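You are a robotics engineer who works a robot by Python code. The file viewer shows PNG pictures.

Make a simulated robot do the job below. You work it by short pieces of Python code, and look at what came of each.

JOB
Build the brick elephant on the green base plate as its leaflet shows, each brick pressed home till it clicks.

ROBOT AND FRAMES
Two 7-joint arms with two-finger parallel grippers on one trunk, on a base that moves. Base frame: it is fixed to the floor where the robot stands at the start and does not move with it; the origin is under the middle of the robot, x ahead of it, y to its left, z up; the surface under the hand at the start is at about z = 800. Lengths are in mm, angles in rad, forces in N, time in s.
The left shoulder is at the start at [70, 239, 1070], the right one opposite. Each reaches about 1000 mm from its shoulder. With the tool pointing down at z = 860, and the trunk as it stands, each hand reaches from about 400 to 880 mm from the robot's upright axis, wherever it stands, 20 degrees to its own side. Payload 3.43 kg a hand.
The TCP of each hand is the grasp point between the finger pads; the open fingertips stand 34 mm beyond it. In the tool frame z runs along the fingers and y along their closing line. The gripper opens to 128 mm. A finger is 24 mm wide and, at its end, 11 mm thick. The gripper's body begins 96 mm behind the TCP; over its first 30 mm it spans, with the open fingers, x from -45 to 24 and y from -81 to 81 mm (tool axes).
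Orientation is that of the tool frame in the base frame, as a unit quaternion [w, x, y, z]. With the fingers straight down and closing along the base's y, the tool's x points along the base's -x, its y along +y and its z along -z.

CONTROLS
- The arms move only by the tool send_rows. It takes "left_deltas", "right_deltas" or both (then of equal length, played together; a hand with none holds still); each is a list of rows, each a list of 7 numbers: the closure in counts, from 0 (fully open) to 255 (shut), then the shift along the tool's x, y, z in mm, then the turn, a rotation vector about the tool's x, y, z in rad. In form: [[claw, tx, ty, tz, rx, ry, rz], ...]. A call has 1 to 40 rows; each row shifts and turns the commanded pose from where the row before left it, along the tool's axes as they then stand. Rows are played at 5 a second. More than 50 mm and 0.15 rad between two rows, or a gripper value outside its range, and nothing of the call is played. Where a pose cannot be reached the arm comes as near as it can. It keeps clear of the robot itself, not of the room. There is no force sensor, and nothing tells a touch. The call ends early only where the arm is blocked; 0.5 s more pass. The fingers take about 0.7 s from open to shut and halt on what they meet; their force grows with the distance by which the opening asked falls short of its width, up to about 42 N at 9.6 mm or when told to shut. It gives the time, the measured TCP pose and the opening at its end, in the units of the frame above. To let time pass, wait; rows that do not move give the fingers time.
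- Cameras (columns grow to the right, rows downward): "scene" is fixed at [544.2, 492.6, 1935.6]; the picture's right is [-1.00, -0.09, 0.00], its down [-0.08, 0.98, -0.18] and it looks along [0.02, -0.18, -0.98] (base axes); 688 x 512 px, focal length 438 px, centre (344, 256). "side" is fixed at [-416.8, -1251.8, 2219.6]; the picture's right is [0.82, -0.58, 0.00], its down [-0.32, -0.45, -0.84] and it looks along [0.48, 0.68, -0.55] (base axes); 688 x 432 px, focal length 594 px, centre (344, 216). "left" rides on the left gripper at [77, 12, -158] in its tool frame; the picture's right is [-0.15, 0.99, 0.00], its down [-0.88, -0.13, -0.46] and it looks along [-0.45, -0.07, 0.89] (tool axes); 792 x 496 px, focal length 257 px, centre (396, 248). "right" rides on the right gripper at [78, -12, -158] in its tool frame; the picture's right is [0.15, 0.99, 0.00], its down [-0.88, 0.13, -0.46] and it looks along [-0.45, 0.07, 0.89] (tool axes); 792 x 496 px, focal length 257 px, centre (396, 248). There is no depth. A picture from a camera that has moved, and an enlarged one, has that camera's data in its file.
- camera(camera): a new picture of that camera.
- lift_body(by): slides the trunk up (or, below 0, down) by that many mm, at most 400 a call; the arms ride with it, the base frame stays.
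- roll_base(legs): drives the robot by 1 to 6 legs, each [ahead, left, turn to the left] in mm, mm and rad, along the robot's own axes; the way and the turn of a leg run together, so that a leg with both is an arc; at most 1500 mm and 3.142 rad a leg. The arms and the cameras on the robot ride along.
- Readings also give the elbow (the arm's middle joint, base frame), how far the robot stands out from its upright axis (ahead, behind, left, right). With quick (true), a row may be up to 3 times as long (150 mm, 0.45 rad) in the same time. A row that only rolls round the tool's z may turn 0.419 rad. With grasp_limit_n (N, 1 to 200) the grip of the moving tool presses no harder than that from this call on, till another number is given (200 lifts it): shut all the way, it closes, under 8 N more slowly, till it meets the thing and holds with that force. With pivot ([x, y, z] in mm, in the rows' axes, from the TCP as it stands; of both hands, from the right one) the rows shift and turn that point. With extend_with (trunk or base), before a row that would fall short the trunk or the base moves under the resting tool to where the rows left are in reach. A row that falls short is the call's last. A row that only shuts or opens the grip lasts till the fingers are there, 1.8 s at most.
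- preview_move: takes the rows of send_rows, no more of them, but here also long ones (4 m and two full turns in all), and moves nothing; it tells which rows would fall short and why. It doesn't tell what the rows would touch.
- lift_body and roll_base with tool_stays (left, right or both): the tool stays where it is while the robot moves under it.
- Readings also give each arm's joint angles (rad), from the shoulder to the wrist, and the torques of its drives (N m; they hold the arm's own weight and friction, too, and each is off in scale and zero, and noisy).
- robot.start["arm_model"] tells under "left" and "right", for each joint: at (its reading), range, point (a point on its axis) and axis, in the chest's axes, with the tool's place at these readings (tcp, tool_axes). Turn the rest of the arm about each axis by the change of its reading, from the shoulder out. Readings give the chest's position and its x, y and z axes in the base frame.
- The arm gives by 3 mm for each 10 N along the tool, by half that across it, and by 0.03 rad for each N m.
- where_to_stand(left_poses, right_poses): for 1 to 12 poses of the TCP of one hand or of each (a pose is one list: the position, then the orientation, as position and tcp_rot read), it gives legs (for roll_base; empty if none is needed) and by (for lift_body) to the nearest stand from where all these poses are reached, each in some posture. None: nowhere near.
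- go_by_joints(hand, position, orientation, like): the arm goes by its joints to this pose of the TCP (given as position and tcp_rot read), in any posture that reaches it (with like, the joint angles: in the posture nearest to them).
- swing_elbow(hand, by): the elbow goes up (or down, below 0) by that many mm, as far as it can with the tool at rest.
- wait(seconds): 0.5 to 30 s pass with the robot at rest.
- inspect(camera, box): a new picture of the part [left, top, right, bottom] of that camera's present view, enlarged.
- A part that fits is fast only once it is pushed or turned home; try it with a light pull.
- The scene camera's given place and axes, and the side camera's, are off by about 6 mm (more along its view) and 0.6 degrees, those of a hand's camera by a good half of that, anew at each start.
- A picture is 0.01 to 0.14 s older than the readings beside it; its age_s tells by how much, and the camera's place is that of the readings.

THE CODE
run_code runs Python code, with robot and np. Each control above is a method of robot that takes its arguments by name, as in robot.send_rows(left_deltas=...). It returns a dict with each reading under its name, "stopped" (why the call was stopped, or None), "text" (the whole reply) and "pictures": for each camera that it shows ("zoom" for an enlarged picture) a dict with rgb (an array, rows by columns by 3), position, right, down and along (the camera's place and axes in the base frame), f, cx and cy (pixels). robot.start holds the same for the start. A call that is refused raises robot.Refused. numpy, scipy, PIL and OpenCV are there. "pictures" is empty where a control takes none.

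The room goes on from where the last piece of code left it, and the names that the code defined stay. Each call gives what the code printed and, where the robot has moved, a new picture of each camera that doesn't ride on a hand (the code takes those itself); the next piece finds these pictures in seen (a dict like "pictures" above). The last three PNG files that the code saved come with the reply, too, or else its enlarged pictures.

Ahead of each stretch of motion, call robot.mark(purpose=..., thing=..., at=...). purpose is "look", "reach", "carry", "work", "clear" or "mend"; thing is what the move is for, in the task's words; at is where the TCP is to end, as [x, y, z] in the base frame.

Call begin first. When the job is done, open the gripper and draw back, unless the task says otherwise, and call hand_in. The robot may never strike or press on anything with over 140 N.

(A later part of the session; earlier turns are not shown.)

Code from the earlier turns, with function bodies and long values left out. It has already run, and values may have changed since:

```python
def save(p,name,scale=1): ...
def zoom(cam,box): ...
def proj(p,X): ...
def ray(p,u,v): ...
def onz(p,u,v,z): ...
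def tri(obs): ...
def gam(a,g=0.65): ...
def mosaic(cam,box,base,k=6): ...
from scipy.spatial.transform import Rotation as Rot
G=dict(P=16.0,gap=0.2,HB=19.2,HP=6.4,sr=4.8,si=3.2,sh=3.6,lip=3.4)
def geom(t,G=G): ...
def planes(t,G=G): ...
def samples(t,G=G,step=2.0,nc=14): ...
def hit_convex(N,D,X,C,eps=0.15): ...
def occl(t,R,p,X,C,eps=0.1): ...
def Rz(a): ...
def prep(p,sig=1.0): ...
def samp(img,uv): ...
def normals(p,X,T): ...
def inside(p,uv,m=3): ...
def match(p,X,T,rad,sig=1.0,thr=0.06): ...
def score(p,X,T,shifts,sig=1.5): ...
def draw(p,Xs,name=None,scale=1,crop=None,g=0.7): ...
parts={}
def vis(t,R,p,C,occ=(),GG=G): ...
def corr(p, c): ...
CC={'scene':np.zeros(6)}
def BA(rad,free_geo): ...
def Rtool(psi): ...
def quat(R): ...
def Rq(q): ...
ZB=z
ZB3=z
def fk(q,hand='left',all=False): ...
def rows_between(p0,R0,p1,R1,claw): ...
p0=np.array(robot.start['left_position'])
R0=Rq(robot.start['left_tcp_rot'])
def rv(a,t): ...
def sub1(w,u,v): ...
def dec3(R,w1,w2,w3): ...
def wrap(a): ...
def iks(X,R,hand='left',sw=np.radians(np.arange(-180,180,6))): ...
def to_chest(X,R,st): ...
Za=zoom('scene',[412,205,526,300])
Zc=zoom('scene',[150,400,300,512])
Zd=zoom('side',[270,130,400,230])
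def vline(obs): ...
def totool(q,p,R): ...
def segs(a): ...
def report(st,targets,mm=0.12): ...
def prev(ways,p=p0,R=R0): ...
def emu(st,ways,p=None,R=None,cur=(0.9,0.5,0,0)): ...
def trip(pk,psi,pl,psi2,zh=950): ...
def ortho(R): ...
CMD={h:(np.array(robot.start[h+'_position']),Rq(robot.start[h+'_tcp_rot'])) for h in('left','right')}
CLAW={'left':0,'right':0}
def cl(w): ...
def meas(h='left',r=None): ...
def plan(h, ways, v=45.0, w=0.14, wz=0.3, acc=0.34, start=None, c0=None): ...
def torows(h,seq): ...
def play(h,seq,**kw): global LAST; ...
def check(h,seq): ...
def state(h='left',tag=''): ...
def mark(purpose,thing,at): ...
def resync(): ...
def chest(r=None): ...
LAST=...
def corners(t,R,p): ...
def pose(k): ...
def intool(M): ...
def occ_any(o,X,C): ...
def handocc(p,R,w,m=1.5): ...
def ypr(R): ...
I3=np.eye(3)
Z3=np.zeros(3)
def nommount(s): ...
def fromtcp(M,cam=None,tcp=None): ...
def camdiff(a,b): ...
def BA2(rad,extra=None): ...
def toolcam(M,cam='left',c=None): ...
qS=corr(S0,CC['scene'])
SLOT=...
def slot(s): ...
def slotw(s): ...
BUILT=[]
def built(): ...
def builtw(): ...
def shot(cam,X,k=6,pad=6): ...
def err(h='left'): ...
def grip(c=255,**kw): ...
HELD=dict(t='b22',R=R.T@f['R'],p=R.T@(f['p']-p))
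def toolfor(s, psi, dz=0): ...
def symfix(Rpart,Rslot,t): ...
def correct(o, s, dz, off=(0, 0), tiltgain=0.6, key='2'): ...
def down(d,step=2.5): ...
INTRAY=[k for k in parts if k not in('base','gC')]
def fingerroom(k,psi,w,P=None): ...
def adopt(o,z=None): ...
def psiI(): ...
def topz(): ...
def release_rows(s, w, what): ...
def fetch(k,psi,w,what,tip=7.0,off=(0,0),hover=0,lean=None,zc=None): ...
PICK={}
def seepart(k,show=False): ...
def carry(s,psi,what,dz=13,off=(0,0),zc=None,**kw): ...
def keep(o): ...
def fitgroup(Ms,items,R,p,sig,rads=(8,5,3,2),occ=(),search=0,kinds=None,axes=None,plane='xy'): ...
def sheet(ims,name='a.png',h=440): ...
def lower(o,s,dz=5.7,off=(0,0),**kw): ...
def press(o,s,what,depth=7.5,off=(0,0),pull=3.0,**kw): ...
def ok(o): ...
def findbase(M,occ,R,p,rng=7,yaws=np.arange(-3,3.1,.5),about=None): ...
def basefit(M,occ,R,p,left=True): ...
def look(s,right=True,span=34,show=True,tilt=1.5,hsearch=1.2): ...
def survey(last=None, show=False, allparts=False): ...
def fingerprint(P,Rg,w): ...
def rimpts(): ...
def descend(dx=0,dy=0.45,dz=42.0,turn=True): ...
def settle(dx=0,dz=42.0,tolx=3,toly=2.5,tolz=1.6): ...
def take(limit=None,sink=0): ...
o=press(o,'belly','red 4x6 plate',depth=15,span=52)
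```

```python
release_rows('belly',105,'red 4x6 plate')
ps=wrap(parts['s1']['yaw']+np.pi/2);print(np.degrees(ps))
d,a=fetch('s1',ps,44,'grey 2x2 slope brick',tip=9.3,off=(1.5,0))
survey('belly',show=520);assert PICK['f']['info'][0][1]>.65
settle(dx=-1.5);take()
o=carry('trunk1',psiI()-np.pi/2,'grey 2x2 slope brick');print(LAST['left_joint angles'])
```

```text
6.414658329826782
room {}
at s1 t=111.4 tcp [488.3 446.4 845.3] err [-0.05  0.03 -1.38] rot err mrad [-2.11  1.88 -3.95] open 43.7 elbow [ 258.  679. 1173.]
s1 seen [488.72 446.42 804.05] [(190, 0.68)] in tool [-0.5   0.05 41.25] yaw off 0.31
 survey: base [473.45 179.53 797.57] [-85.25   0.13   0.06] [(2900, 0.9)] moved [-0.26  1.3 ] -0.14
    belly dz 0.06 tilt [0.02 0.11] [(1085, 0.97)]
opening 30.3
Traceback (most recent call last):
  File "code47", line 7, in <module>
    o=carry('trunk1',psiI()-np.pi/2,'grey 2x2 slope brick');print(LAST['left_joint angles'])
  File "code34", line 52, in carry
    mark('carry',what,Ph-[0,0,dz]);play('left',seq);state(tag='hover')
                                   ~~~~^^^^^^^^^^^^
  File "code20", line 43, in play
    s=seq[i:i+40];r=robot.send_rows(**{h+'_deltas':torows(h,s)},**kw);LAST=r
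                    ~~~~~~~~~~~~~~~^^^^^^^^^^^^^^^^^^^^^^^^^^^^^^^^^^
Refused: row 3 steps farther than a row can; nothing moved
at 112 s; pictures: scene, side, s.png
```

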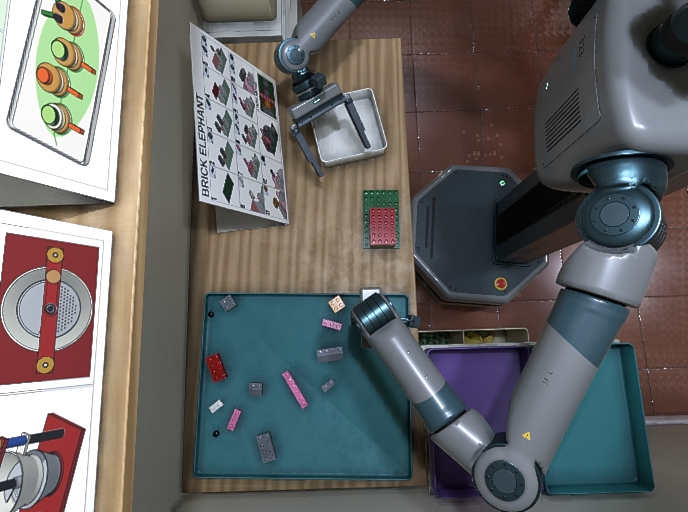

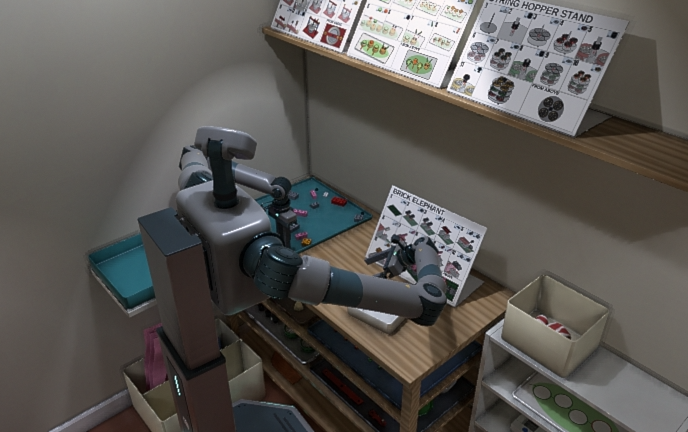

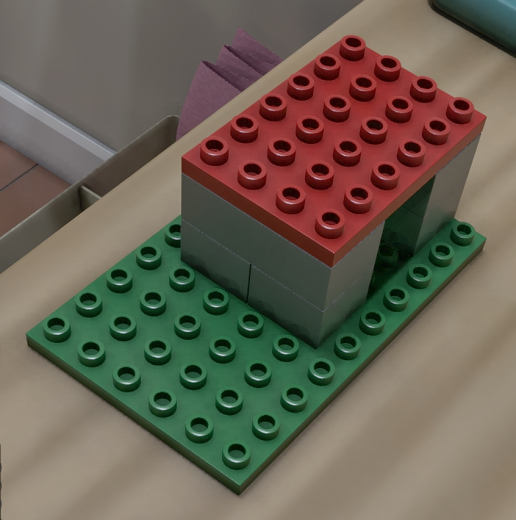

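```python
plan.__defaults__=(45.,0.14,0.146,0.34,None,None)
o=carry('trunk1',psiI()-np.pi/2,'grey 2x2 slope brick');print(LAST['left_joint angles'])
```

```text
hover t=116.4 tcp [479.  115.5 856.9] err [ 0.74 -0.72 -1.68] rot err mrad [-4.41  4.06  0.56] open 30.3 elbow [ 478.  453. 1092.]
 L: off [-0.44 -0.36 10.62] ang [ 0.03 -0.88 -0.05] [(154, 0.84)] [(681, 0.82)] base [474.39 178.21 799.26] -85.15
 L+R: off [-0.15 -0.43 10.08] ang [-0.06 -1.07 -0.15] [(154, 0.82), (87, 0.77)] [(861, 0.86)] in tool [-0.84  0.47 41.27] baseR z 798.4
[1.091, 0.482, -1.553, 2.159, 1.101, -1.63, 0.171]
at 116 s; pictures: scene, side, a.png
```

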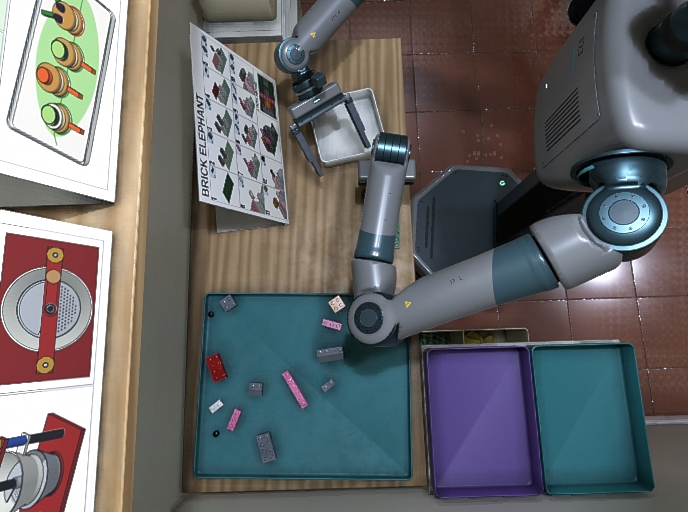

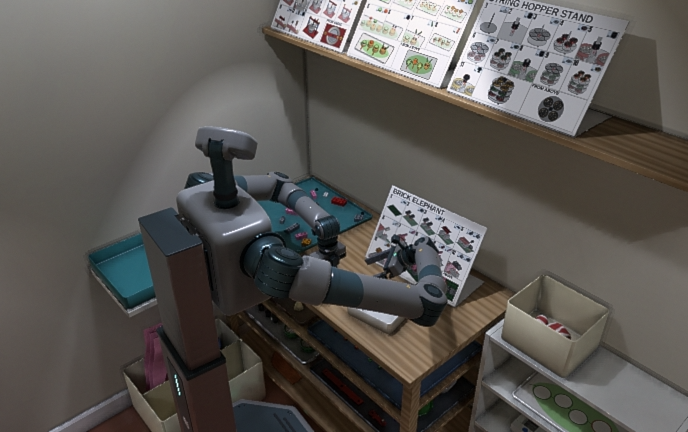

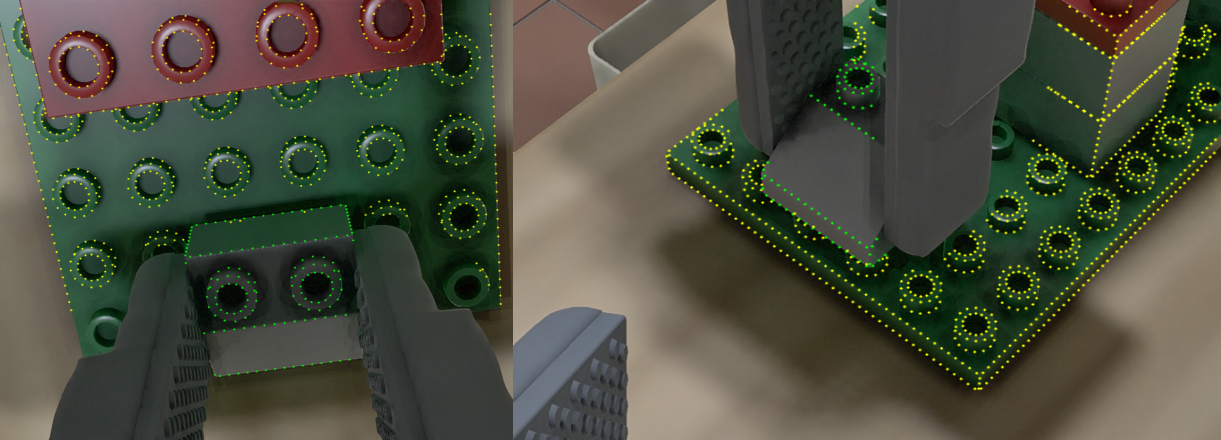

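```python
p,R=o['tcp'];oc=handocc(p,R,30.3)+[(tt,o['fb']['R']@Ri,o['fb']['R']@pi+o['fb']['p']) for tt,Ri,pi in built()]
res=[]
for lip in(3.4,4.2,4.8,5.4,6.4):
  for rg in(-0.2,0.2):
    G['lip']=lip;G['ridge']=rg
    f=fitgroup([o['ML'],o['MR']],[('s22',I3,Z3)],o['fh']['R'],o['fh']['p'],[2,2,2,2,2,2],occ=oc,axes=R,rads=(6,4,3,2))
    print(lip,rg,f['info'],o['fb']['R'].T@(f['p']-o['fb']['p'])-slot('trunk1')[2],ypr(o['fb']['R'].T@f['R']@slot('trunk1')[1].T));res.append((sum(a*b for a,b in f['info']),lip,rg,f))
_,G['lip'],G['ridge'],f=max(res,key=lambda r:r[0]);print(G['lip'],G['ridge'])
def cropto(M,X,pad=30):
    u=proj(M,X);return [max(0,u[:,0].min()-pad),max(0,u[:,1].min()-pad),u[:,0].max()+pad,u[:,1].max()+pad]
sheet([draw(o['ML'],[f['X'][0]],scale=2,crop=cropto(o['ML'],f['X'][0]),g=.5),draw(o['MR'],[f['X'][1]],scale=2,crop=cropto(o['MR'],f['X'][1]),g=.5)],h=560)
```

```text
3.4 -0.2 [(154, 0.61), (87, 0.64)] [-0.3  -0.38  9.95] [-0.01 -0.55 -0.06]
3.4 0.2 [(154, 0.74), (87, 0.68)] [-0.31 -0.42 10.  ] [-0.13 -0.72 -0.11]
4.2 -0.2 [(154, 0.6), (87, 0.71)] [-0.3  -0.39  9.96] [-0.03 -0.57 -0.08]
4.2 0.2 [(154, 0.73), (87, 0.7)] [-0.31 -0.42 10.  ] [-0.13 -0.72 -0.13]
4.8 -0.2 [(154, 0.6), (87, 0.71)] [-0.3  -0.4   9.96] [-0.04 -0.57 -0.09]
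4.8 0.2 [(154, 0.73), (87, 0.75)] [-0.31 -0.42 10.01] [-0.11 -0.73 -0.13]
5.4 -0.2 [(154, 0.68), (87, 0.66)] [ 0.19 -0.27 10.36] [ 0.11 -1.99  0.16]
5.4 0.2 [(154, 0.74), (87, 0.82)] [-0.3  -0.39 10.  ] [-0.06 -0.74 -0.07]
6.4 -0.2 [(154, 0.68), (87, 0.69)] [-0.15 -0.42 10.13] [-0.06 -1.02 -0.17]
6.4 0.2 [(154, 0.78), (87, 0.78)] [-0.18 -0.43 10.11] [-0.19 -1.1  -0.07]
6.4 0.2
at 116 s; pictures: a.png
```

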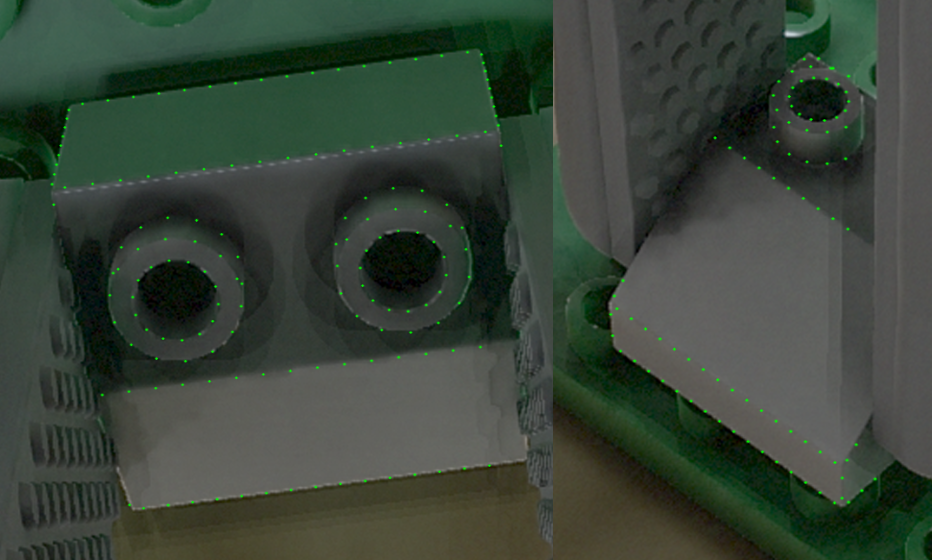

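```python
G['lip']=5.7;G['ridge']=0.0
o=lower(o,'trunk1');assert o['good'] and np.abs(o['d'][:2]).max()<1.5
o=press(o,'trunk1','grey 2x2 slope brick',depth=9);print(ok(o))
```

```text
L: off [ 0.13 -0.41  6.55] ang [-0.1  -0.95  0.04] [(154, 0.73)] [(659, 0.86)] base [474.94 178.62 799.12] -85.31
 L+R: off [ 0.1  -0.33  6.61] ang [ 0.03 -0.92  0.2 ] [(154, 0.74), (85, 0.67)] [(770, 0.89)] in tool [-1.04  0.58 41.02] baseR z 798.5
pressed t=119.6 tcp [480.3 113.3 847.5] err [ 1.31 -2.49  8.9 ] rot err mrad [-4.18 -0.53  0.04] open 30.3 elbow [ 477.  452. 1088.]
   height over expected seat -0.1
   pull rise 2.1
 L: off [ 0.08 -0.23  2.58] ang [ 0.09 -0.93  0.06] [(154, 0.82)] [(644, 0.57)] base [474.89 178.22 799.52] -85.27
 L+R: off [0.67 0.04 1.31] ang [ 0.39 -1.27  0.74] [(154, 0.87), (87, 0.53)] [(635, 0.91)] in tool [-1.72  0.8  42.37] baseR z 801.3
False
at 121 s; pictures: scene, side, a.png
```

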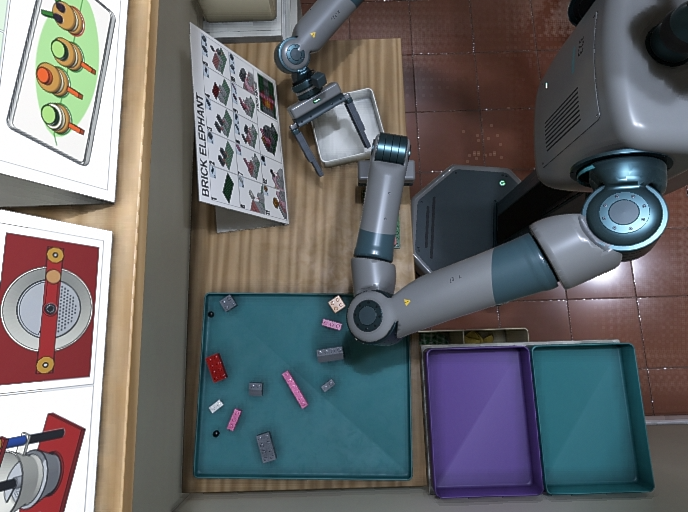

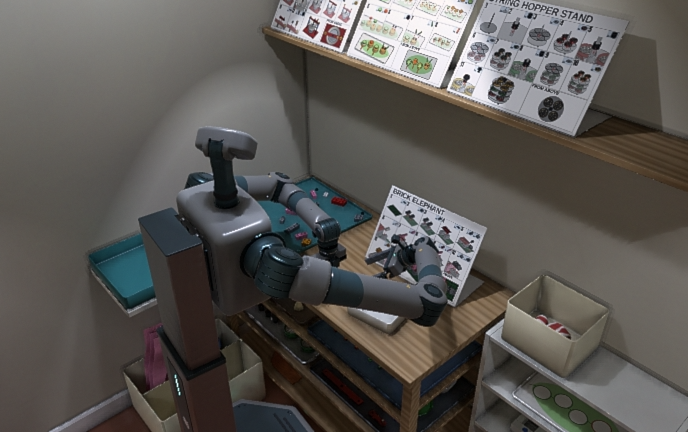

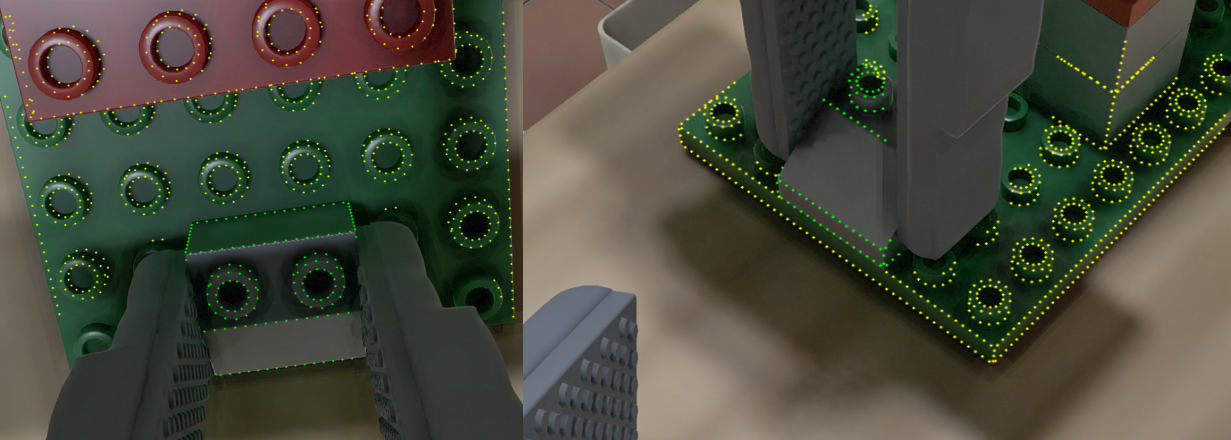

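```python
LIFTED=[False]
def basefit(M,occ,R,p,left=True):
    sig=[3,3,1.5,.15,.15,1] if left else [2,2,2,.2,.2,.5]
    if LIFTED[0]: sig=[3,3,3,1,1,1]
    best=None
    for dz in((0,1.5,3) if LIFTED[0] and left else (0,)):
        f=fitgroup([M],built(),R,p+[0,0,dz],sig,occ=occ,search=3.6,rads=(8,6,4,3) if LIFTED[0] else (6,4,3),plane='view')
        f=fitgroup([M],built(),f['R'],f['p'],sig,occ=occ,rads=(3,2))
        if best is None or f['info'][0][1]>best['info'][0][1]: best=f
    f=best
    if f['info'][0][1]<0.68:
        R2,p2=findbase(M,occ,R,p);g=fitgroup([M],built(),R2,p2,sig,occ=occ,rads=(6,4,3,2))
        if g['info'][0][1]>f['info'][0][1]: f=g
    return f
LIFTED[0]=True;o=look('trunk1');LIFTED[0]=False;print(ypr(o['fb']['R']),ypr(o['gb']['R']),ok(o))
sheet([o['ims'][0],gam(o['MR']['rgb'],.5)],h=520)
```

```text
L: off [0.6  0.1  0.42] ang [-0.17 -1.35 -0.06] [(154, 0.83)] [(632, 0.84)] base [474.27 178.73 802.12] -85.03
 L+R: off [0.55 0.13 0.5 ] ang [-0.1  -1.28 -0.02] [(154, 0.81), (87, 0.56)] [(635, 0.9)] in tool [-1.07  0.56 41.02] baseR z 801.2
[-85.03   0.4    0.11] [-84.95  -0.03  -0.11] True
at 121 s; pictures: a.png
```

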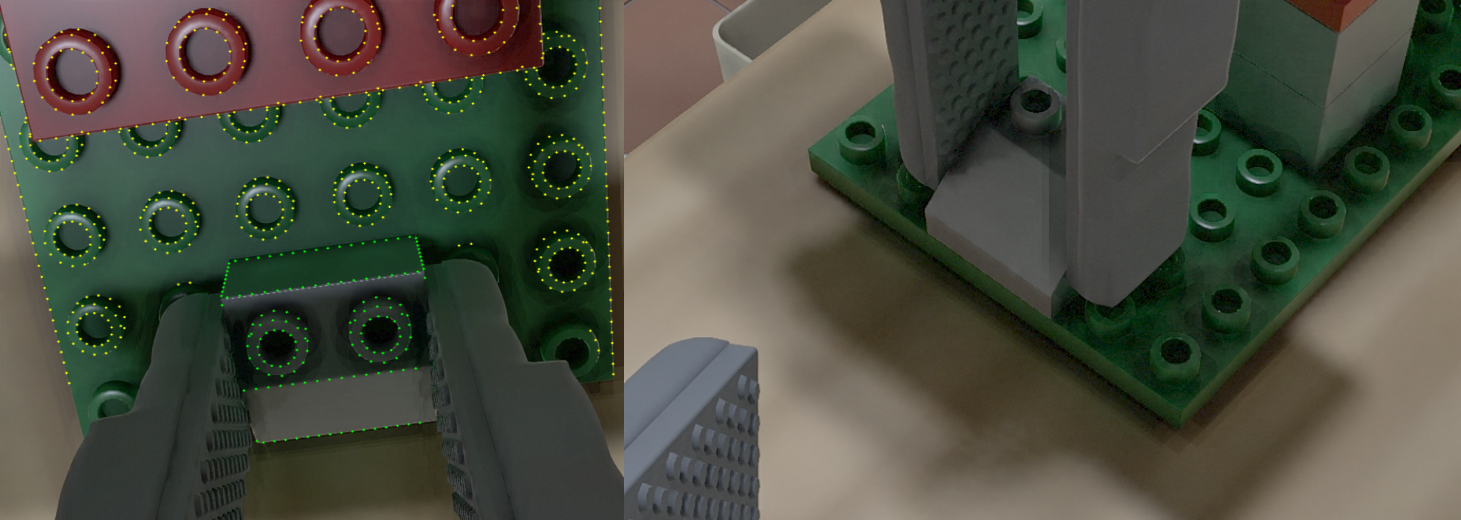

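```python
_press=press
def press(o,s,what,depth=7.5,off=(0,0),pull=3.0,**kw):
    LIFTED[0]=bool(pull)
    try: return _press(o,s,what,depth,off,pull,**kw)
    finally: LIFTED[0]=False
adopt(o);release_rows('trunk1',40,'grey 2x2 slope brick')
d,a=fetch('g12',wrap(parts['g12']['yaw']+np.pi/2),44,'grey 1x2 brick',tip=9.3)
survey('trunk1',show=520);assert PICK['f']['info'][0][1]>.65
settle(tolx=1.5);take()
o=carry('trunk2',psiI()-np.pi/2,'grey 1x2 brick')
assert o['good'] and np.abs(o['d'][:2]).max()<5
o=lower(o,'trunk2');assert o['good'] and np.abs(o['d'][:2]).max()<1.5
o=press(o,'trunk2','grey 1x2 brick',depth=8);print(ok(o))
```

```text
room {}
at g12 t=125.6 tcp [577.2 612.9 846.8] err [0.02 0.16 0.12] rot err mrad [0.84 1.82 1.31] open 44.4 elbow [ 264.  687. 1199.]
g12 seen [576.64 611.59 804.04] [(152, 0.78)] in tool [-0.71 -1.24 42.76] yaw off -0.25
 survey: base [472.68 179.04 799.86] [-85.17   0.14   0.05] [(2869, 0.88)] moved [-1.59  0.31] -0.13
    trunk1 dz 0.11 tilt [-0.05 -0.39] [(200, 0.89)]
opening 30.6
hover t=129.9 tcp [476.7 123.2 878.4] err [-0.19 -0.71 -0.89] rot err mrad [ 2.71  2.95 -3.74] open 30.6 elbow [ 480.  460. 1102.]
 L: off [ 0.35 -1.59 10.06] ang [-0.32 -0.29 -0.11] [(118, 0.75)] [(781, 0.82)] base [473.85 178.9  800.15] -85.15
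 L+R: off [ 0.01 -1.46 10.98] ang [-0.3  -0.43  0.07] [(119, 0.73), (79, 0.85)] [(1259, 0.87)] in tool [-0.54  0.49 41.89] baseR z 797.7
 L: off [-0.7  -0.05  6.19] ang [ 0.21  0.17 -0.  ] [(118, 0.71)] [(747, 0.78)] base [474.44 178.27 799.54] -85.09
 L+R: off [-0.84 -0.    6.56] ang [ 0.23  0.24 -0.1 ] [(118, 0.65), (77, 0.84)] [(1202, 0.86)] in tool [-0.51  0.5  41.81] baseR z 797.7
pressed t=133.2 tcp [479.3 123.5 867.1] err [0.83 0.43 7.64] rot err mrad [5.39 0.72 3.56] open 30.6 elbow [ 478.  458. 1097.]
   height over expected seat -0.4
   pull rise 1.8
 L: off [0.26 0.01 0.03] ang [ 0.01  0.56 -0.15] [(118, 0.68)] [(748, 0.83)] base [475.15 177.6  800.67] -85.07
 L+R: off [ 0.29  0.01 -0.01] ang [-0.01  0.27 -0.19] [(118, 0.73), (76, 0.88)] [(1150, 0.86)] in tool [-0.72  0.44 42.06] baseR z 798.7
True
at 134 s; pictures: scene, side, s.png, a.png
```

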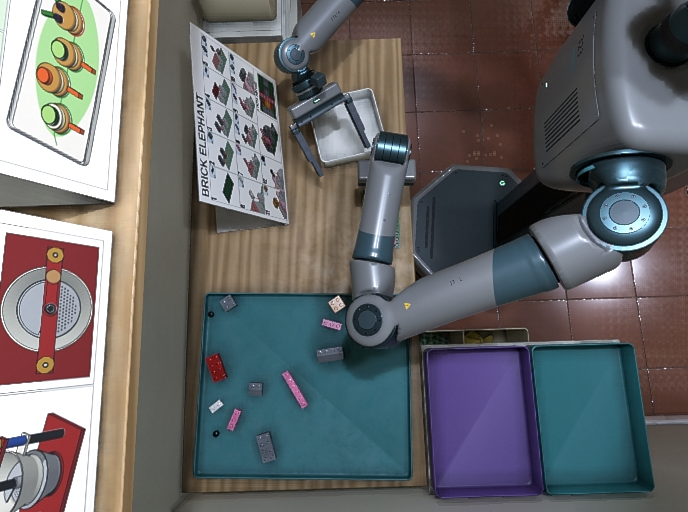

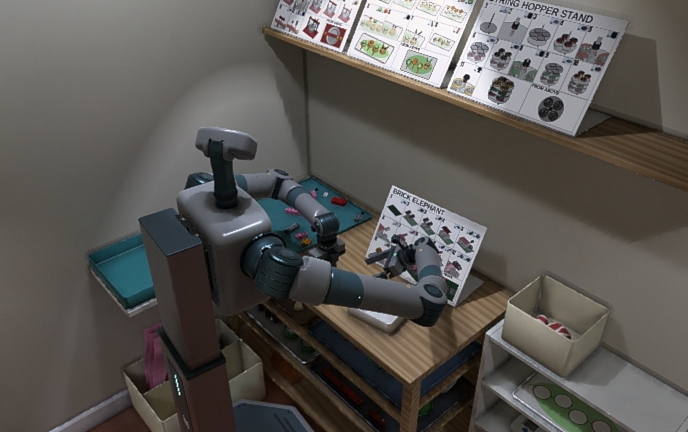

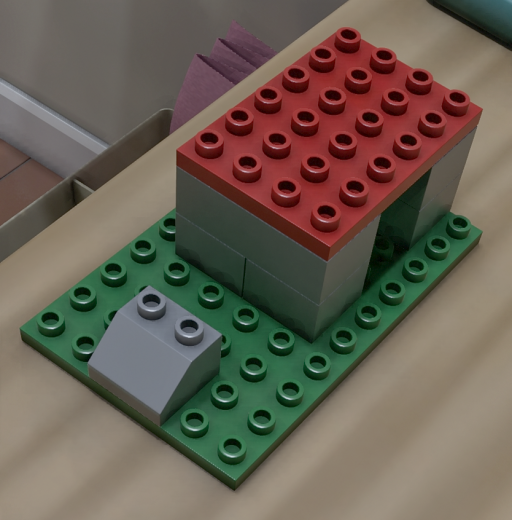

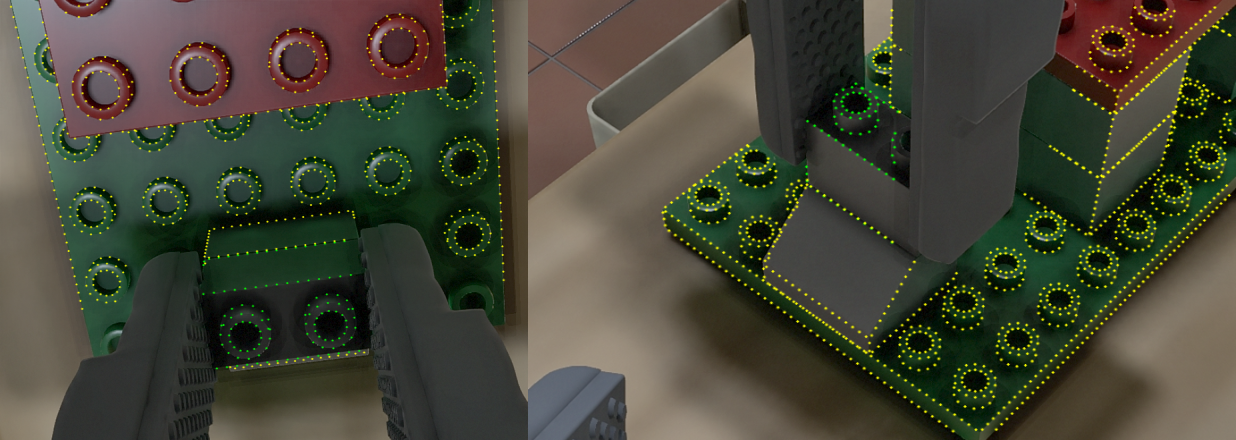

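```python
qB3=corr(fromtcp(dict(ZB3,cam='left',tcp=(p0,R0))),np.zeros(6));qB=corr(ZB,CC['scene']);qc=corr(Zc,CC['scene']);qd=corr(Zd,CC['side'])
def line2(a,b):
    a=np.array(a[:2]);b=np.array(b[:2]);n=np.array([-(b-a)[1],(b-a)[0]]);n/=np.linalg.norm(n);n*=np.sign(n@a);return n,n@a
LT=line2(onz(qB3,0,394,799),onz(qB3,792,178,799));print('table',LT,line2(onz(qS,401,40,799),onz(qS,426,486,799)))
for z in(250,300,350,400): print(z,'box',line2(onz(qB,385,377,z),onz(qB,262,379,z)),line2(onz(qB3,597,218,z),onz(qB3,552,35,z)))
cn=vline([(qc,110,505),(qc,180,432),(qd,921-688,150),(qd,918-688,30)]);print('corner',cn,onz(qc,146,425,799),onz(qS,197,45,799))
LB=(np.array([-0.115,0.993]),423.)
octa=np.array([[305*np.cos(a),305*np.sin(a)] for a in np.radians(22.5+45*np.arange(8))])
def baseroom(x,y,h):
    P=octa@Rz(h)[:2,:2].T+[x,y];return LT[1]-(P@LT[0]).max(),LB[1]-(P@LB[0]).max()
PK={k:np.r_[parts[k]['p'][:2],840 if parts[k]['t'] in('eye','p12') else 846] for k in INTRAY}
PLc={s:slotw(s)[2]+[0,0,41] for s in SLOT if s not in BUILT and s!='trunk2'}
def dist(X,st,dz=0):
    x,y,h,l=st;S=np.array([x,y,1068.6+l])+Rz(h)@[69.8,239.5,1];return np.linalg.norm(X+[0,0,236+dz]-S),S
def elbowm(X,st):
    d,S=dist(X,st);u=(X+[0,0,236]-S)/d;ca=min(1,(430**2+d*d-338**2)/(860*d));m=np.array([-0.115,0.993,0]);lat=m-u*(m@u)
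    return m@S+430*(ca*(m@u)+np.sqrt(1-ca*ca)*np.linalg.norm(lat))
best=[]
for h in np.arange(0.15,-0.7,-0.05):
    e=octa@Rz(h)[:2,:2].T;c=np.linalg.solve(np.array([LT[0],LB[0]]),[LT[1]-18-(e@LT[0]).max(),LB[1]-20-(e@LB[0]).max()])
    out=[]
    for l in(0,60,120):
        st=(c[0],c[1],h,l);out.append('l%d wh%d e2 %d e1 %d red%d | rump%d back%d ear%d seat%d eye%d'%(l,*[dist(PK[k],st)[0] for k in('wh','e2','e1','red')],*[min(dist(PLc[s],st,z)[0] for z in(0,20,40)) for s in('rump','back','ear2','seat','eye2')]))
    print('%.2f'%h,np.round(c),'elb s4 %d pk6 %d L3 %d pk1 %d'%tuple(elbowm(PK[k],(c[0],c[1],h,60)) for k in('s4','pk6','L3','pk1')),'\n     '+'\n     '.join(out[::2])) if -0.46<h<0.06 and round(h*20)%2==0 else None
```

```text
table (array([1. , 0.1]), np.float64(407.93966609450536)) (array([0.99, 0.1 ]), np.float64(408.61175459311306))
250 box (array([-0.09,  1.  ]), np.float64(420.4519110457981)) (array([-0.12,  0.99]), np.float64(423.6082950594482))
300 box (array([-0.09,  1.  ]), np.float64(421.0957995852242)) (array([-0.12,  0.99]), np.float64(424.26382171654984))
350 box (array([-0.09,  1.  ]), np.float64(421.73968812465023)) (array([-0.12,  0.99]), np.float64(424.9193483736515))
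400 box (array([-0.09,  1.  ]), np.float64(422.38357666407614)) (array([-0.12,  0.99]), np.float64(425.57487503075305))
corner [908.76 915.51] [906.52 889.25 799.  ] [1035.64 -301.77  799.  ]
-0.00 [ 87. 121.] elb s4 714 pk6 702 L3 679 pk1 683 
     l0 wh763 e2 784 e1 739 red737 | rump339 back354 ear347 seat358 eye397
     l120 wh771 e2 792 e1 748 red745 | rump335 back350 ear343 seat349 eye385
-0.10 [ 80. 113.] elb s4 708 pk6 696 L3 672 pk1 679 
     l0 wh755 e2 778 e1 725 red726 | rump318 back332 ear325 seat336 eye374
     l120 wh763 e2 786 e1 734 red734 | rump314 back328 ear321 seat327 eye362
-0.20 [ 76. 109.] elb s4 701 pk6 689 L3 667 pk1 676 
     l0 wh745 e2 770 e1 709 red714 | rump296 back310 ear302 seat314 eye351
     l120 wh754 e2 778 e1 718 red722 | rump292 back305 ear297 seat304 eye338
-0.30 [ 75. 108.] elb s4 695 pk6 683 L3 662 pk1 673 
     l0 wh734 e2 760 e1 692 red701 | rump274 back286 ear278 seat291 eye328
     l120 wh743 e2 769 e1 702 red709 | rump268 back281 ear273 seat281 eye314
-0.40 [ 76. 110.] elb s4 688 pk6 677 L3 657 pk1 669 
     l0 wh722 e2 750 e1 674 red686 | rump250 back262 ear254 seat267 eye304
     l120 wh731 e2 759 e1 684 red694 | rump244 back257 ear248 seat256 eye289
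at 134 s; pictures: none, as the robot has not moved
```

```python
print(LAST['robot x, y, heading'],LAST['stands out'])
Zx=corr(zoom('scene',[405,230,555,342]),CC['scene']);qa=corr(Za,CC['scene'])
for z in(130,171,210): print(z,[onz(qa,*u,z)[:2] for u in((67,100),(67,235),(170,362),(280,470),(430,482),(585,491))])
x,y,h=LAST['robot x, y, heading'];P=octa@Rz(h)[:2,:2].T+[x,y]
X=np.vstack([np.c_[np.linspace(P[i],P[(i+1)%8],30),np.full(30,171)] for i in range(8)])
Xb=np.array([[x_,(423+0.115*x_)/0.993,z] for x_ in np.linspace(-50,350,60) for z in(0,171,350)])
draw(Zx,[X,Xb],'a.png',g=.55);
```

```text
[55.4, 44.0, 0.004] [721.0, 299.0, 477.0, 488.0]
130 [array([275.39,  -2.67]), array([270.36, 105.6 ]), array([186.67, 199.29]), array([ 99.78, 276.18]), array([-14.47, 276.59]), array([-132.24,  274.41])]
171 [array([281.5 ,   8.65]), array([276.58, 114.45]), array([194.8 , 206.01]), array([109.88, 281.15]), array([ -1.77, 281.55]), array([-116.86,  279.42])]
210 [array([287.3 ,  19.42]), array([282.5 , 122.88]), array([202.53, 212.41]), array([119.49, 285.89]), array([ 10.31, 286.27]), array([-102.23,  284.19])]
at 134 s; pictures: a.png
```

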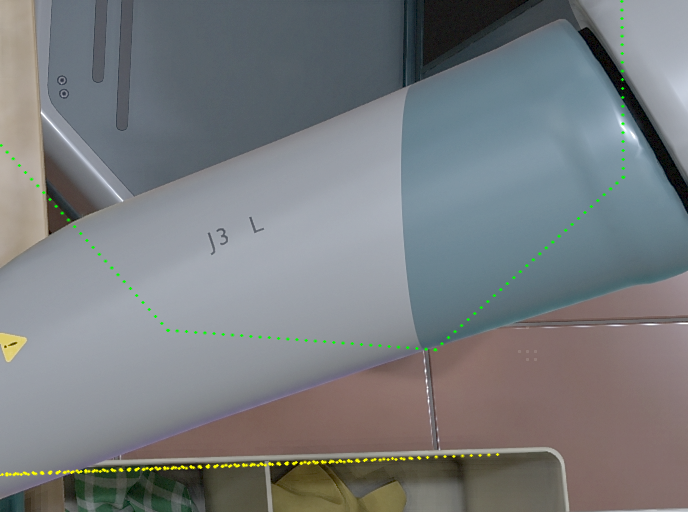

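```python
ST2=(82,113,-0.07);print(baseroom(*ST2[:3]))
release_rows('trunk2',40,'grey 1x2 brick')
pc,Rc=CMD['left'];Pn=np.array([540.,250,935]);Rn=Rtool(-0.9)
seq=plan('left',[(np.r_[pc[:2],925],Rc,None,25),(Pn,Rn,cl(34))]);c=check('left',seq);assert c.startswith('every'),c
play('left',seq)
x,y,h=LAST['robot x, y, heading'];dl=Rz(h)[:2,:2].T@(np.array(ST2[:2])-[x,y]);dh=ST2[2]-h
dl=Rz(-dh/2)[:2,:2]@dl;print(dl,dh)
mark('reach','white 1x2 plate (stand within reach of the far parts)',Pn)
LAST=robot.roll_base(legs=[[float(dl[0]),float(dl[1]),float(dh)]],tool_stays='both');print(LAST['stopped'],LAST['robot x, y, heading'],baseroom(*LAST['robot x, y, heading']));state();state('right')
assert not LAST['stopped']
LAST=robot.lift_body(by=-150,tool_stays='both');print(LAST['stopped'],LAST['chest position'],LAST['left_joint angles']);state();state('right')
survey('trunk2',show=520);
```

```text
(np.float64(17.970910559524555), np.float64(21.865760526795384))
[24.31 69.84] -0.07400000000000001
None [82.1, 115.8, -0.07] (np.float64(17.597860092494216), np.float64(19.096860526795354))
 t=139.7 tcp [540.8 248.3 934. ] err [ 0.8 -1.7 -1. ] rot err mrad [ 3.6  -1.74 -2.25] open 33.8 elbow [ 503.  584. 1138.]
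 t=139.7 tcp [596.3  36.2 905.8] err [-0.49 -2.75  0.32] rot err mrad [ 0.33 -0.82  3.59] open 127.9 elbow [ 467. -346. 1100.]
None [86.9, 113.3, 1120.6] [1.422, 0.7, -1.213, 2.293, 1.655, -1.843, 0.754]
 t=142.4 tcp [541.  248.8 934.4] err [ 1.  -1.2 -0.6] rot err mrad [ 3.6  -1.74 -2.25] open 33.8 elbow [ 533.  574. 1078.]
 t=142.4 tcp [595.   36.1 906.2] err [-1.79 -2.85  0.72] rot err mrad [-1.67 -4.82  3.55] open 127.9 elbow [ 479. -368. 1026.]
 survey: base [473.6  179.29 797.75] [-85.19   0.15   0.16] [(2826, 0.88)] moved [-1.55  1.69] -0.11
    trunk2 dz 0.19 tilt [0.21 0.31] [(166, 0.93)]
at 142 s; pictures: scene, side, s.png
```

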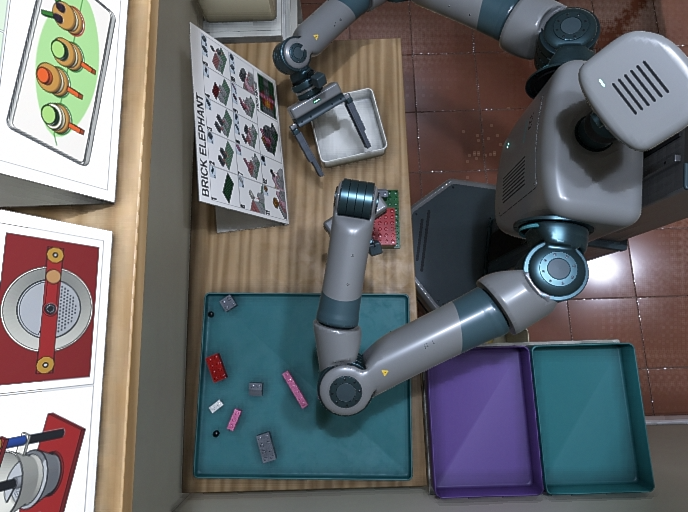

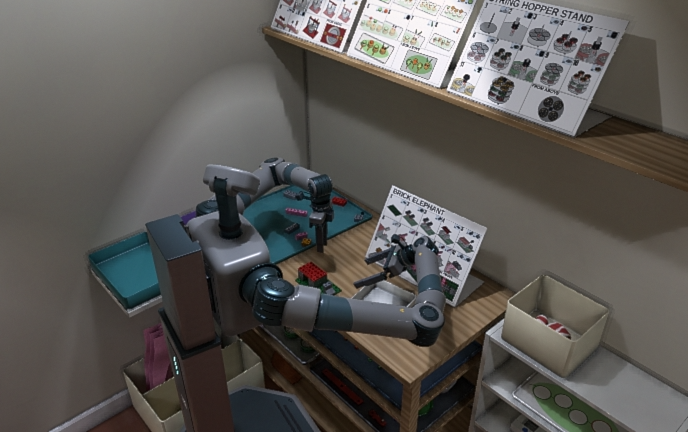

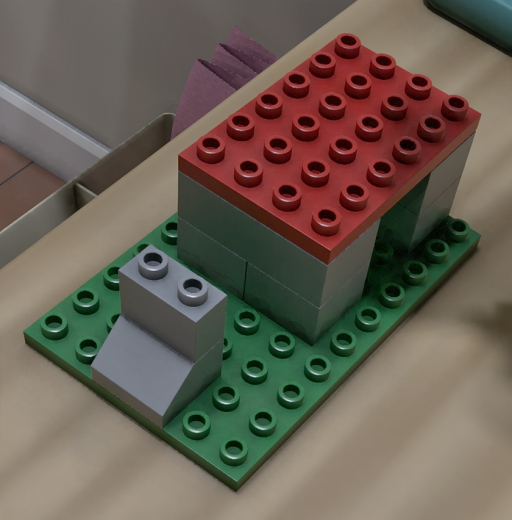

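```python
def Ry(a): return Rot.from_rotvec([0,a,0]).as_matrix()
HELD['L']=I3
def toolfor(s,psi,dz=0):
    t,Rs,ps=slotw(s);Rt=Rtool(psi)@HELD['L'];return ps+[0,0,dz]-Rt@HELD['p'],Rt
WALL=(np.array([0.994,0.108,0]),997.)
BODY=np.array([[x,y,z] for x,y in((-25,-81),(-25,81),(24,-81),(24,81),(-45,-25),(-45,25)) for z in(-96,-160)])
def wallroom(P,R): return round(float(WALL[1]-max(((BODY@R.T+P)@WALL[0]).max(),(P-236*R[:,2])@WALL[0]+55)),1)
def fetch(k,psi,w,what,tip=9.3,off=(0,0),hover=0,lean=0,zc=None,dry=False,up=True):
    pc,Rc=CMD['left'];L=Ry(-np.radians(lean));Rg=Rtool(psi)@L
    Pg=parts[k]['p']+[0,0,tip]+Rtool(psi)@[off[0],off[1],0]-34*Rg[:,2]
    zc=zc or max(topz()+34+18,885);Pe=Pg+[0,0,hover-0.9]
    ways=([(np.r_[pc[:2],max(zc+12,pc[2]+35)],Rc,CLAW['left'],22)] if up else [])+[(np.r_[Pg[:2],max(900,Pe[2]+25)],Rg,cl(w),28),(Pe,Rg,cl(w))]
    seq=plan('left',ways);c=check('left',seq)
    print('room',fingerroom(k,psi,w,Pg+34*Rg[:,2]),'wall',wallroom(Pg,Rg),'rows',len(seq),c[:200],'tool z',Rg[:,2])
    if dry: return
    assert c.startswith('every') and wallroom(Pg,Rg)>8
    mark('reach',what,Pg);play('left',seq);state(tag='at '+k);PICK.update(k=k,Pg=Pg,Rg=Rg,off=off,tip=tip);HELD['L']=L
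    return seepart(k)
ps=wrap(parts['wh']['yaw']+np.pi)
fetch('wh',ps,28,'white 1x2 plate',tip=2,hover=12,lean=4,dry=True,up=False)
fetch('wh',ps,28,'white 1x2 plate',tip=2,hover=0,lean=4,dry=True,up=False)
```

```text
room {'rim1': 7.7} wall 20.2 rows 15 every row is in reach tool z [ 0.05  0.05 -1.  ]
room {'rim1': 7.7} wall 20.2 rows 15 every row is in reach tool z [ 0.05  0.05 -1.  ]
at 142 s; pictures: scene, side
```

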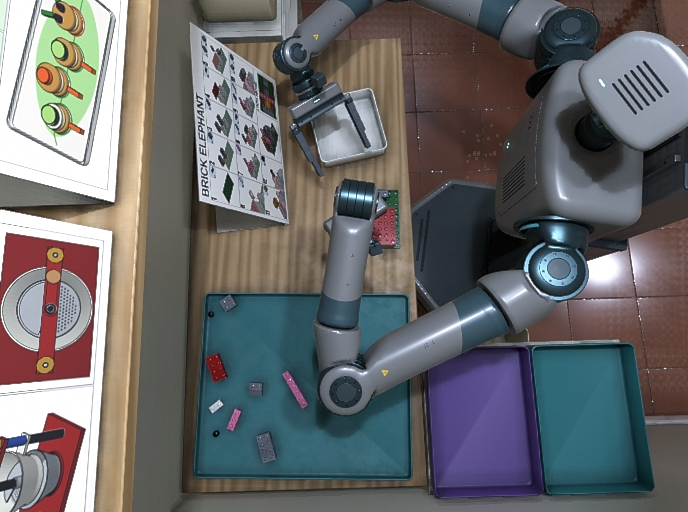

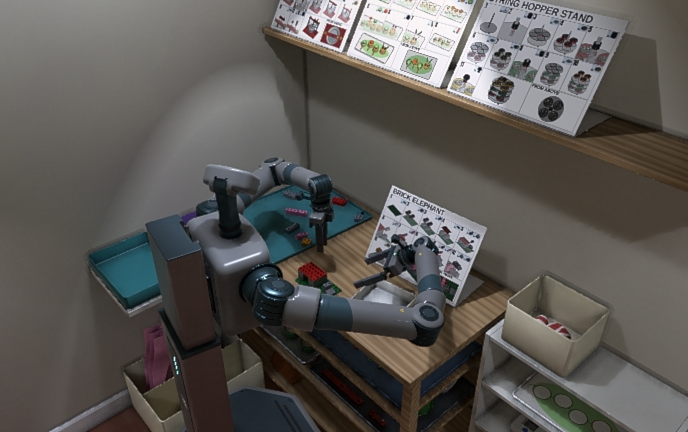

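```python
d,a=fetch('wh',ps,28,'white 1x2 plate',tip=2,hover=12,lean=4,up=False);im1=PICK['im']
assert PICK['f']['info'][0][1]>.6
d,a=descend(dz=35.5);state();sheet([im1,PICK['im']])
```

```text
room {'rim1': 7.7} wall 20.2 rows 15 every row is in reach tool z [ 0.05  0.05 -1.  ]
at wh t=146.5 tcp [848.  683.1 849.5] err [ 2.18  0.13 -1.8 ] rot err mrad [ 3.03  0.27 -1.45] open 28.7 elbow [ 499.  624. 1086.]
wh seen [845.16 685.52 803.93] [(151, 0.91)] in tool [ 3.75  3.59 45.43] yaw off 0.26
wh seen [845.71 685.86 803.7 ] [(151, 0.91)] in tool [-0.65  0.75 36.43] yaw off -0.28
 t=147.2 tcp [844.  683.1 840. ] err [ 2.55 -0.19 -1.14] rot err mrad [1.44 3.8  1.02] open 28.7 elbow [ 492.  630. 1079.]
at 147 s; pictures: scene, side, a.png
```

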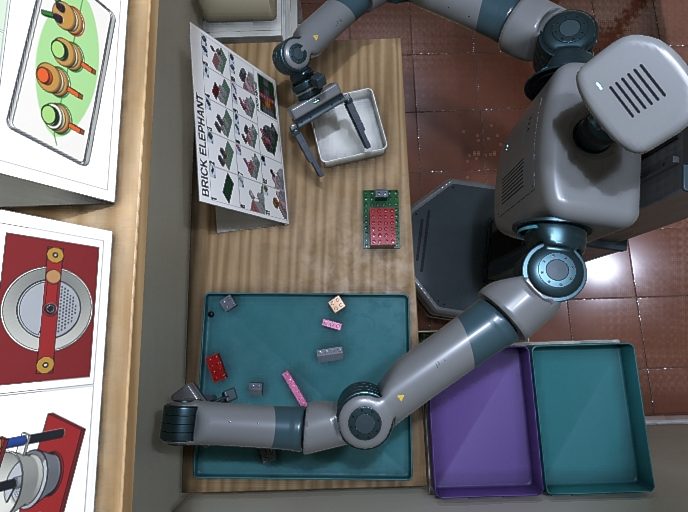

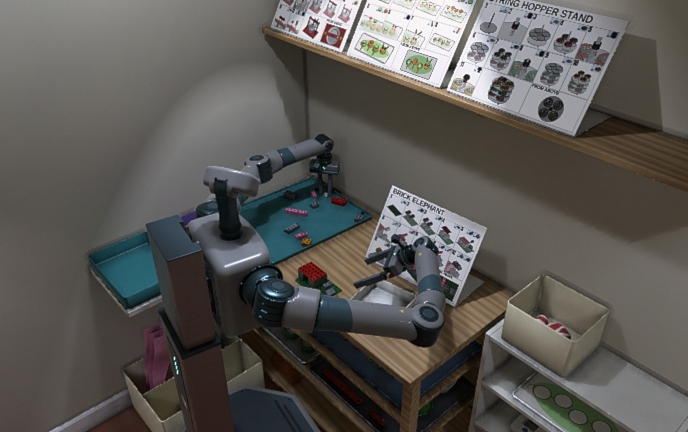

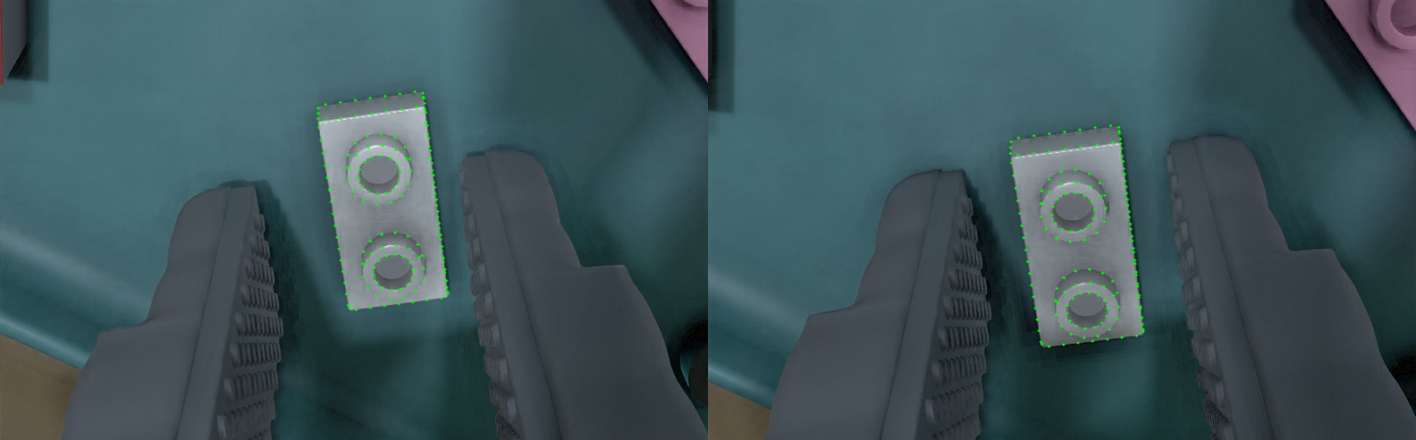

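```python
take(sink=0.9);assert 12<LAST['left_opening']<17
o=carry('tusk',psiI(),'white 1x2 plate')
assert o['good'] and np.abs(o['d'][:2]).max()<5
o=lower(o,'tusk')
```

```text
opening 14.6
hover t=153.2 tcp [475.8 121.4 889.8] err [ 0.56 -1.37 -1.33] rot err mrad [-0.84 -2.33  0.1 ] open 14.6 elbow [ 590.  432. 1103.]
 L: off [ 0.32  1.67 10.47] ang [-0.31 -0.46 -0.19] [(103, 0.75)] [(954, 0.82)] base [472.41 178.14 799.28] -84.87
 L+R: off [ 0.33  1.67 10.43] ang [-0.34 -0.53 -0.31] [(101, 0.74), (51, 0.92)] [(1479, 0.87)] in tool [-0.82  0.5  35.48] baseR z 798.7
 L: off [ 0.18 -0.56  5.78] ang [-0.02  0.1  -0.46] [(101, 0.7)] [(851, 0.83)] base [473.43 179.22 798.51] -84.93
 L+R: off [ 0.17 -0.55  5.78] ang [-0.02  0.24 -0.39] [(101, 0.7), (51, 0.88)] [(1436, 0.88)] in tool [-0.79  0.54 35.55] baseR z 798.7
at 154 s; pictures: scene, side, a.png
```

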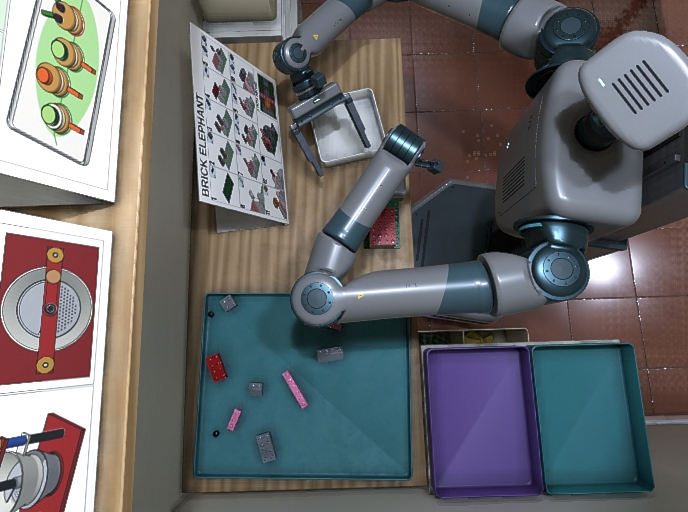

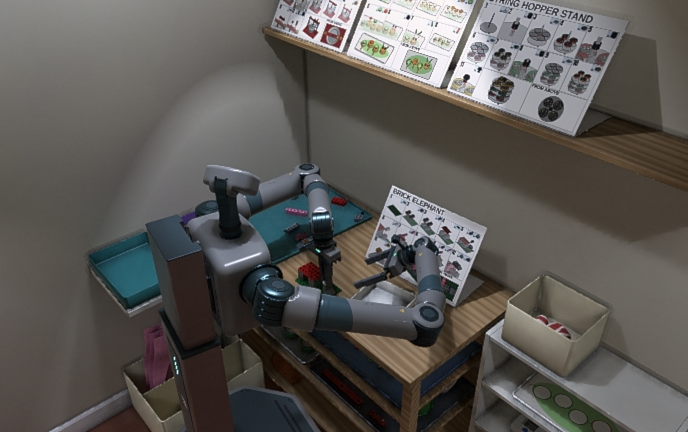

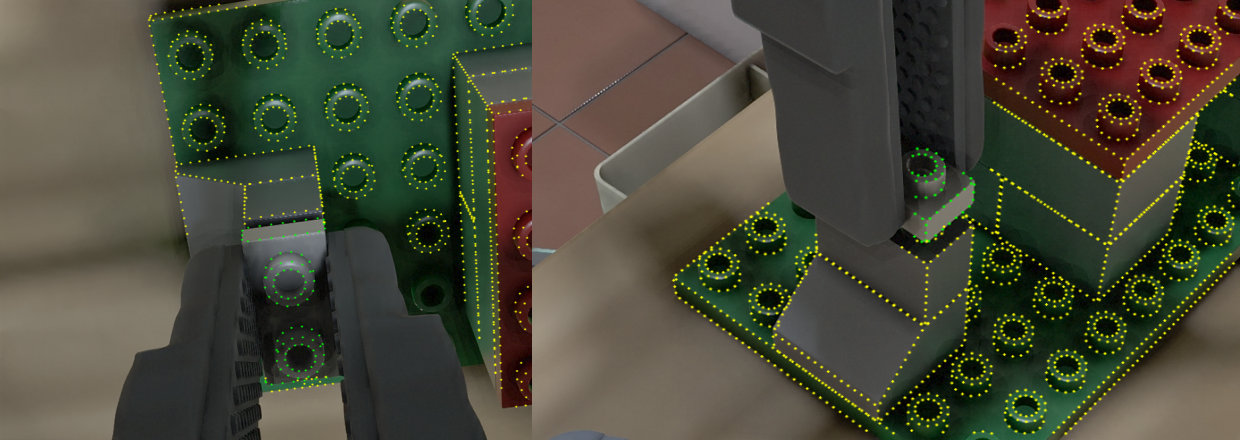

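```python
o=press(o,'tusk','white 1x2 plate',depth=8);print(ok(o))
sheet([o['ims'][0],gam(o['MR']['rgb'],.55)],h=480)
```

```text
pressed t=156.2 tcp [476.3 122.2 880.2] err [ 2.32 -0.76  7.59] rot err mrad [-1.03  4.65 -0.05] open 14.6 elbow [ 588.  429. 1095.]
   height over expected seat -0.4
   pull rise 2.3
 L: off [-0.1  -0.13  0.05] ang [ 0.19  1.34 -0.29] [(101, 0.7)] [(815, 0.75)] base [472.96 179.05 801.42] -84.99
 L+R: off [-0.1  -0.11 -0.02] ang [ 0.17  1.44 -0.32] [(101, 0.69), (51, 0.9)] [(1424, 0.86)] in tool [-0.82  0.55 35.63] baseR z 800.4
True
at 157 s; pictures: scene, side, a.png
```

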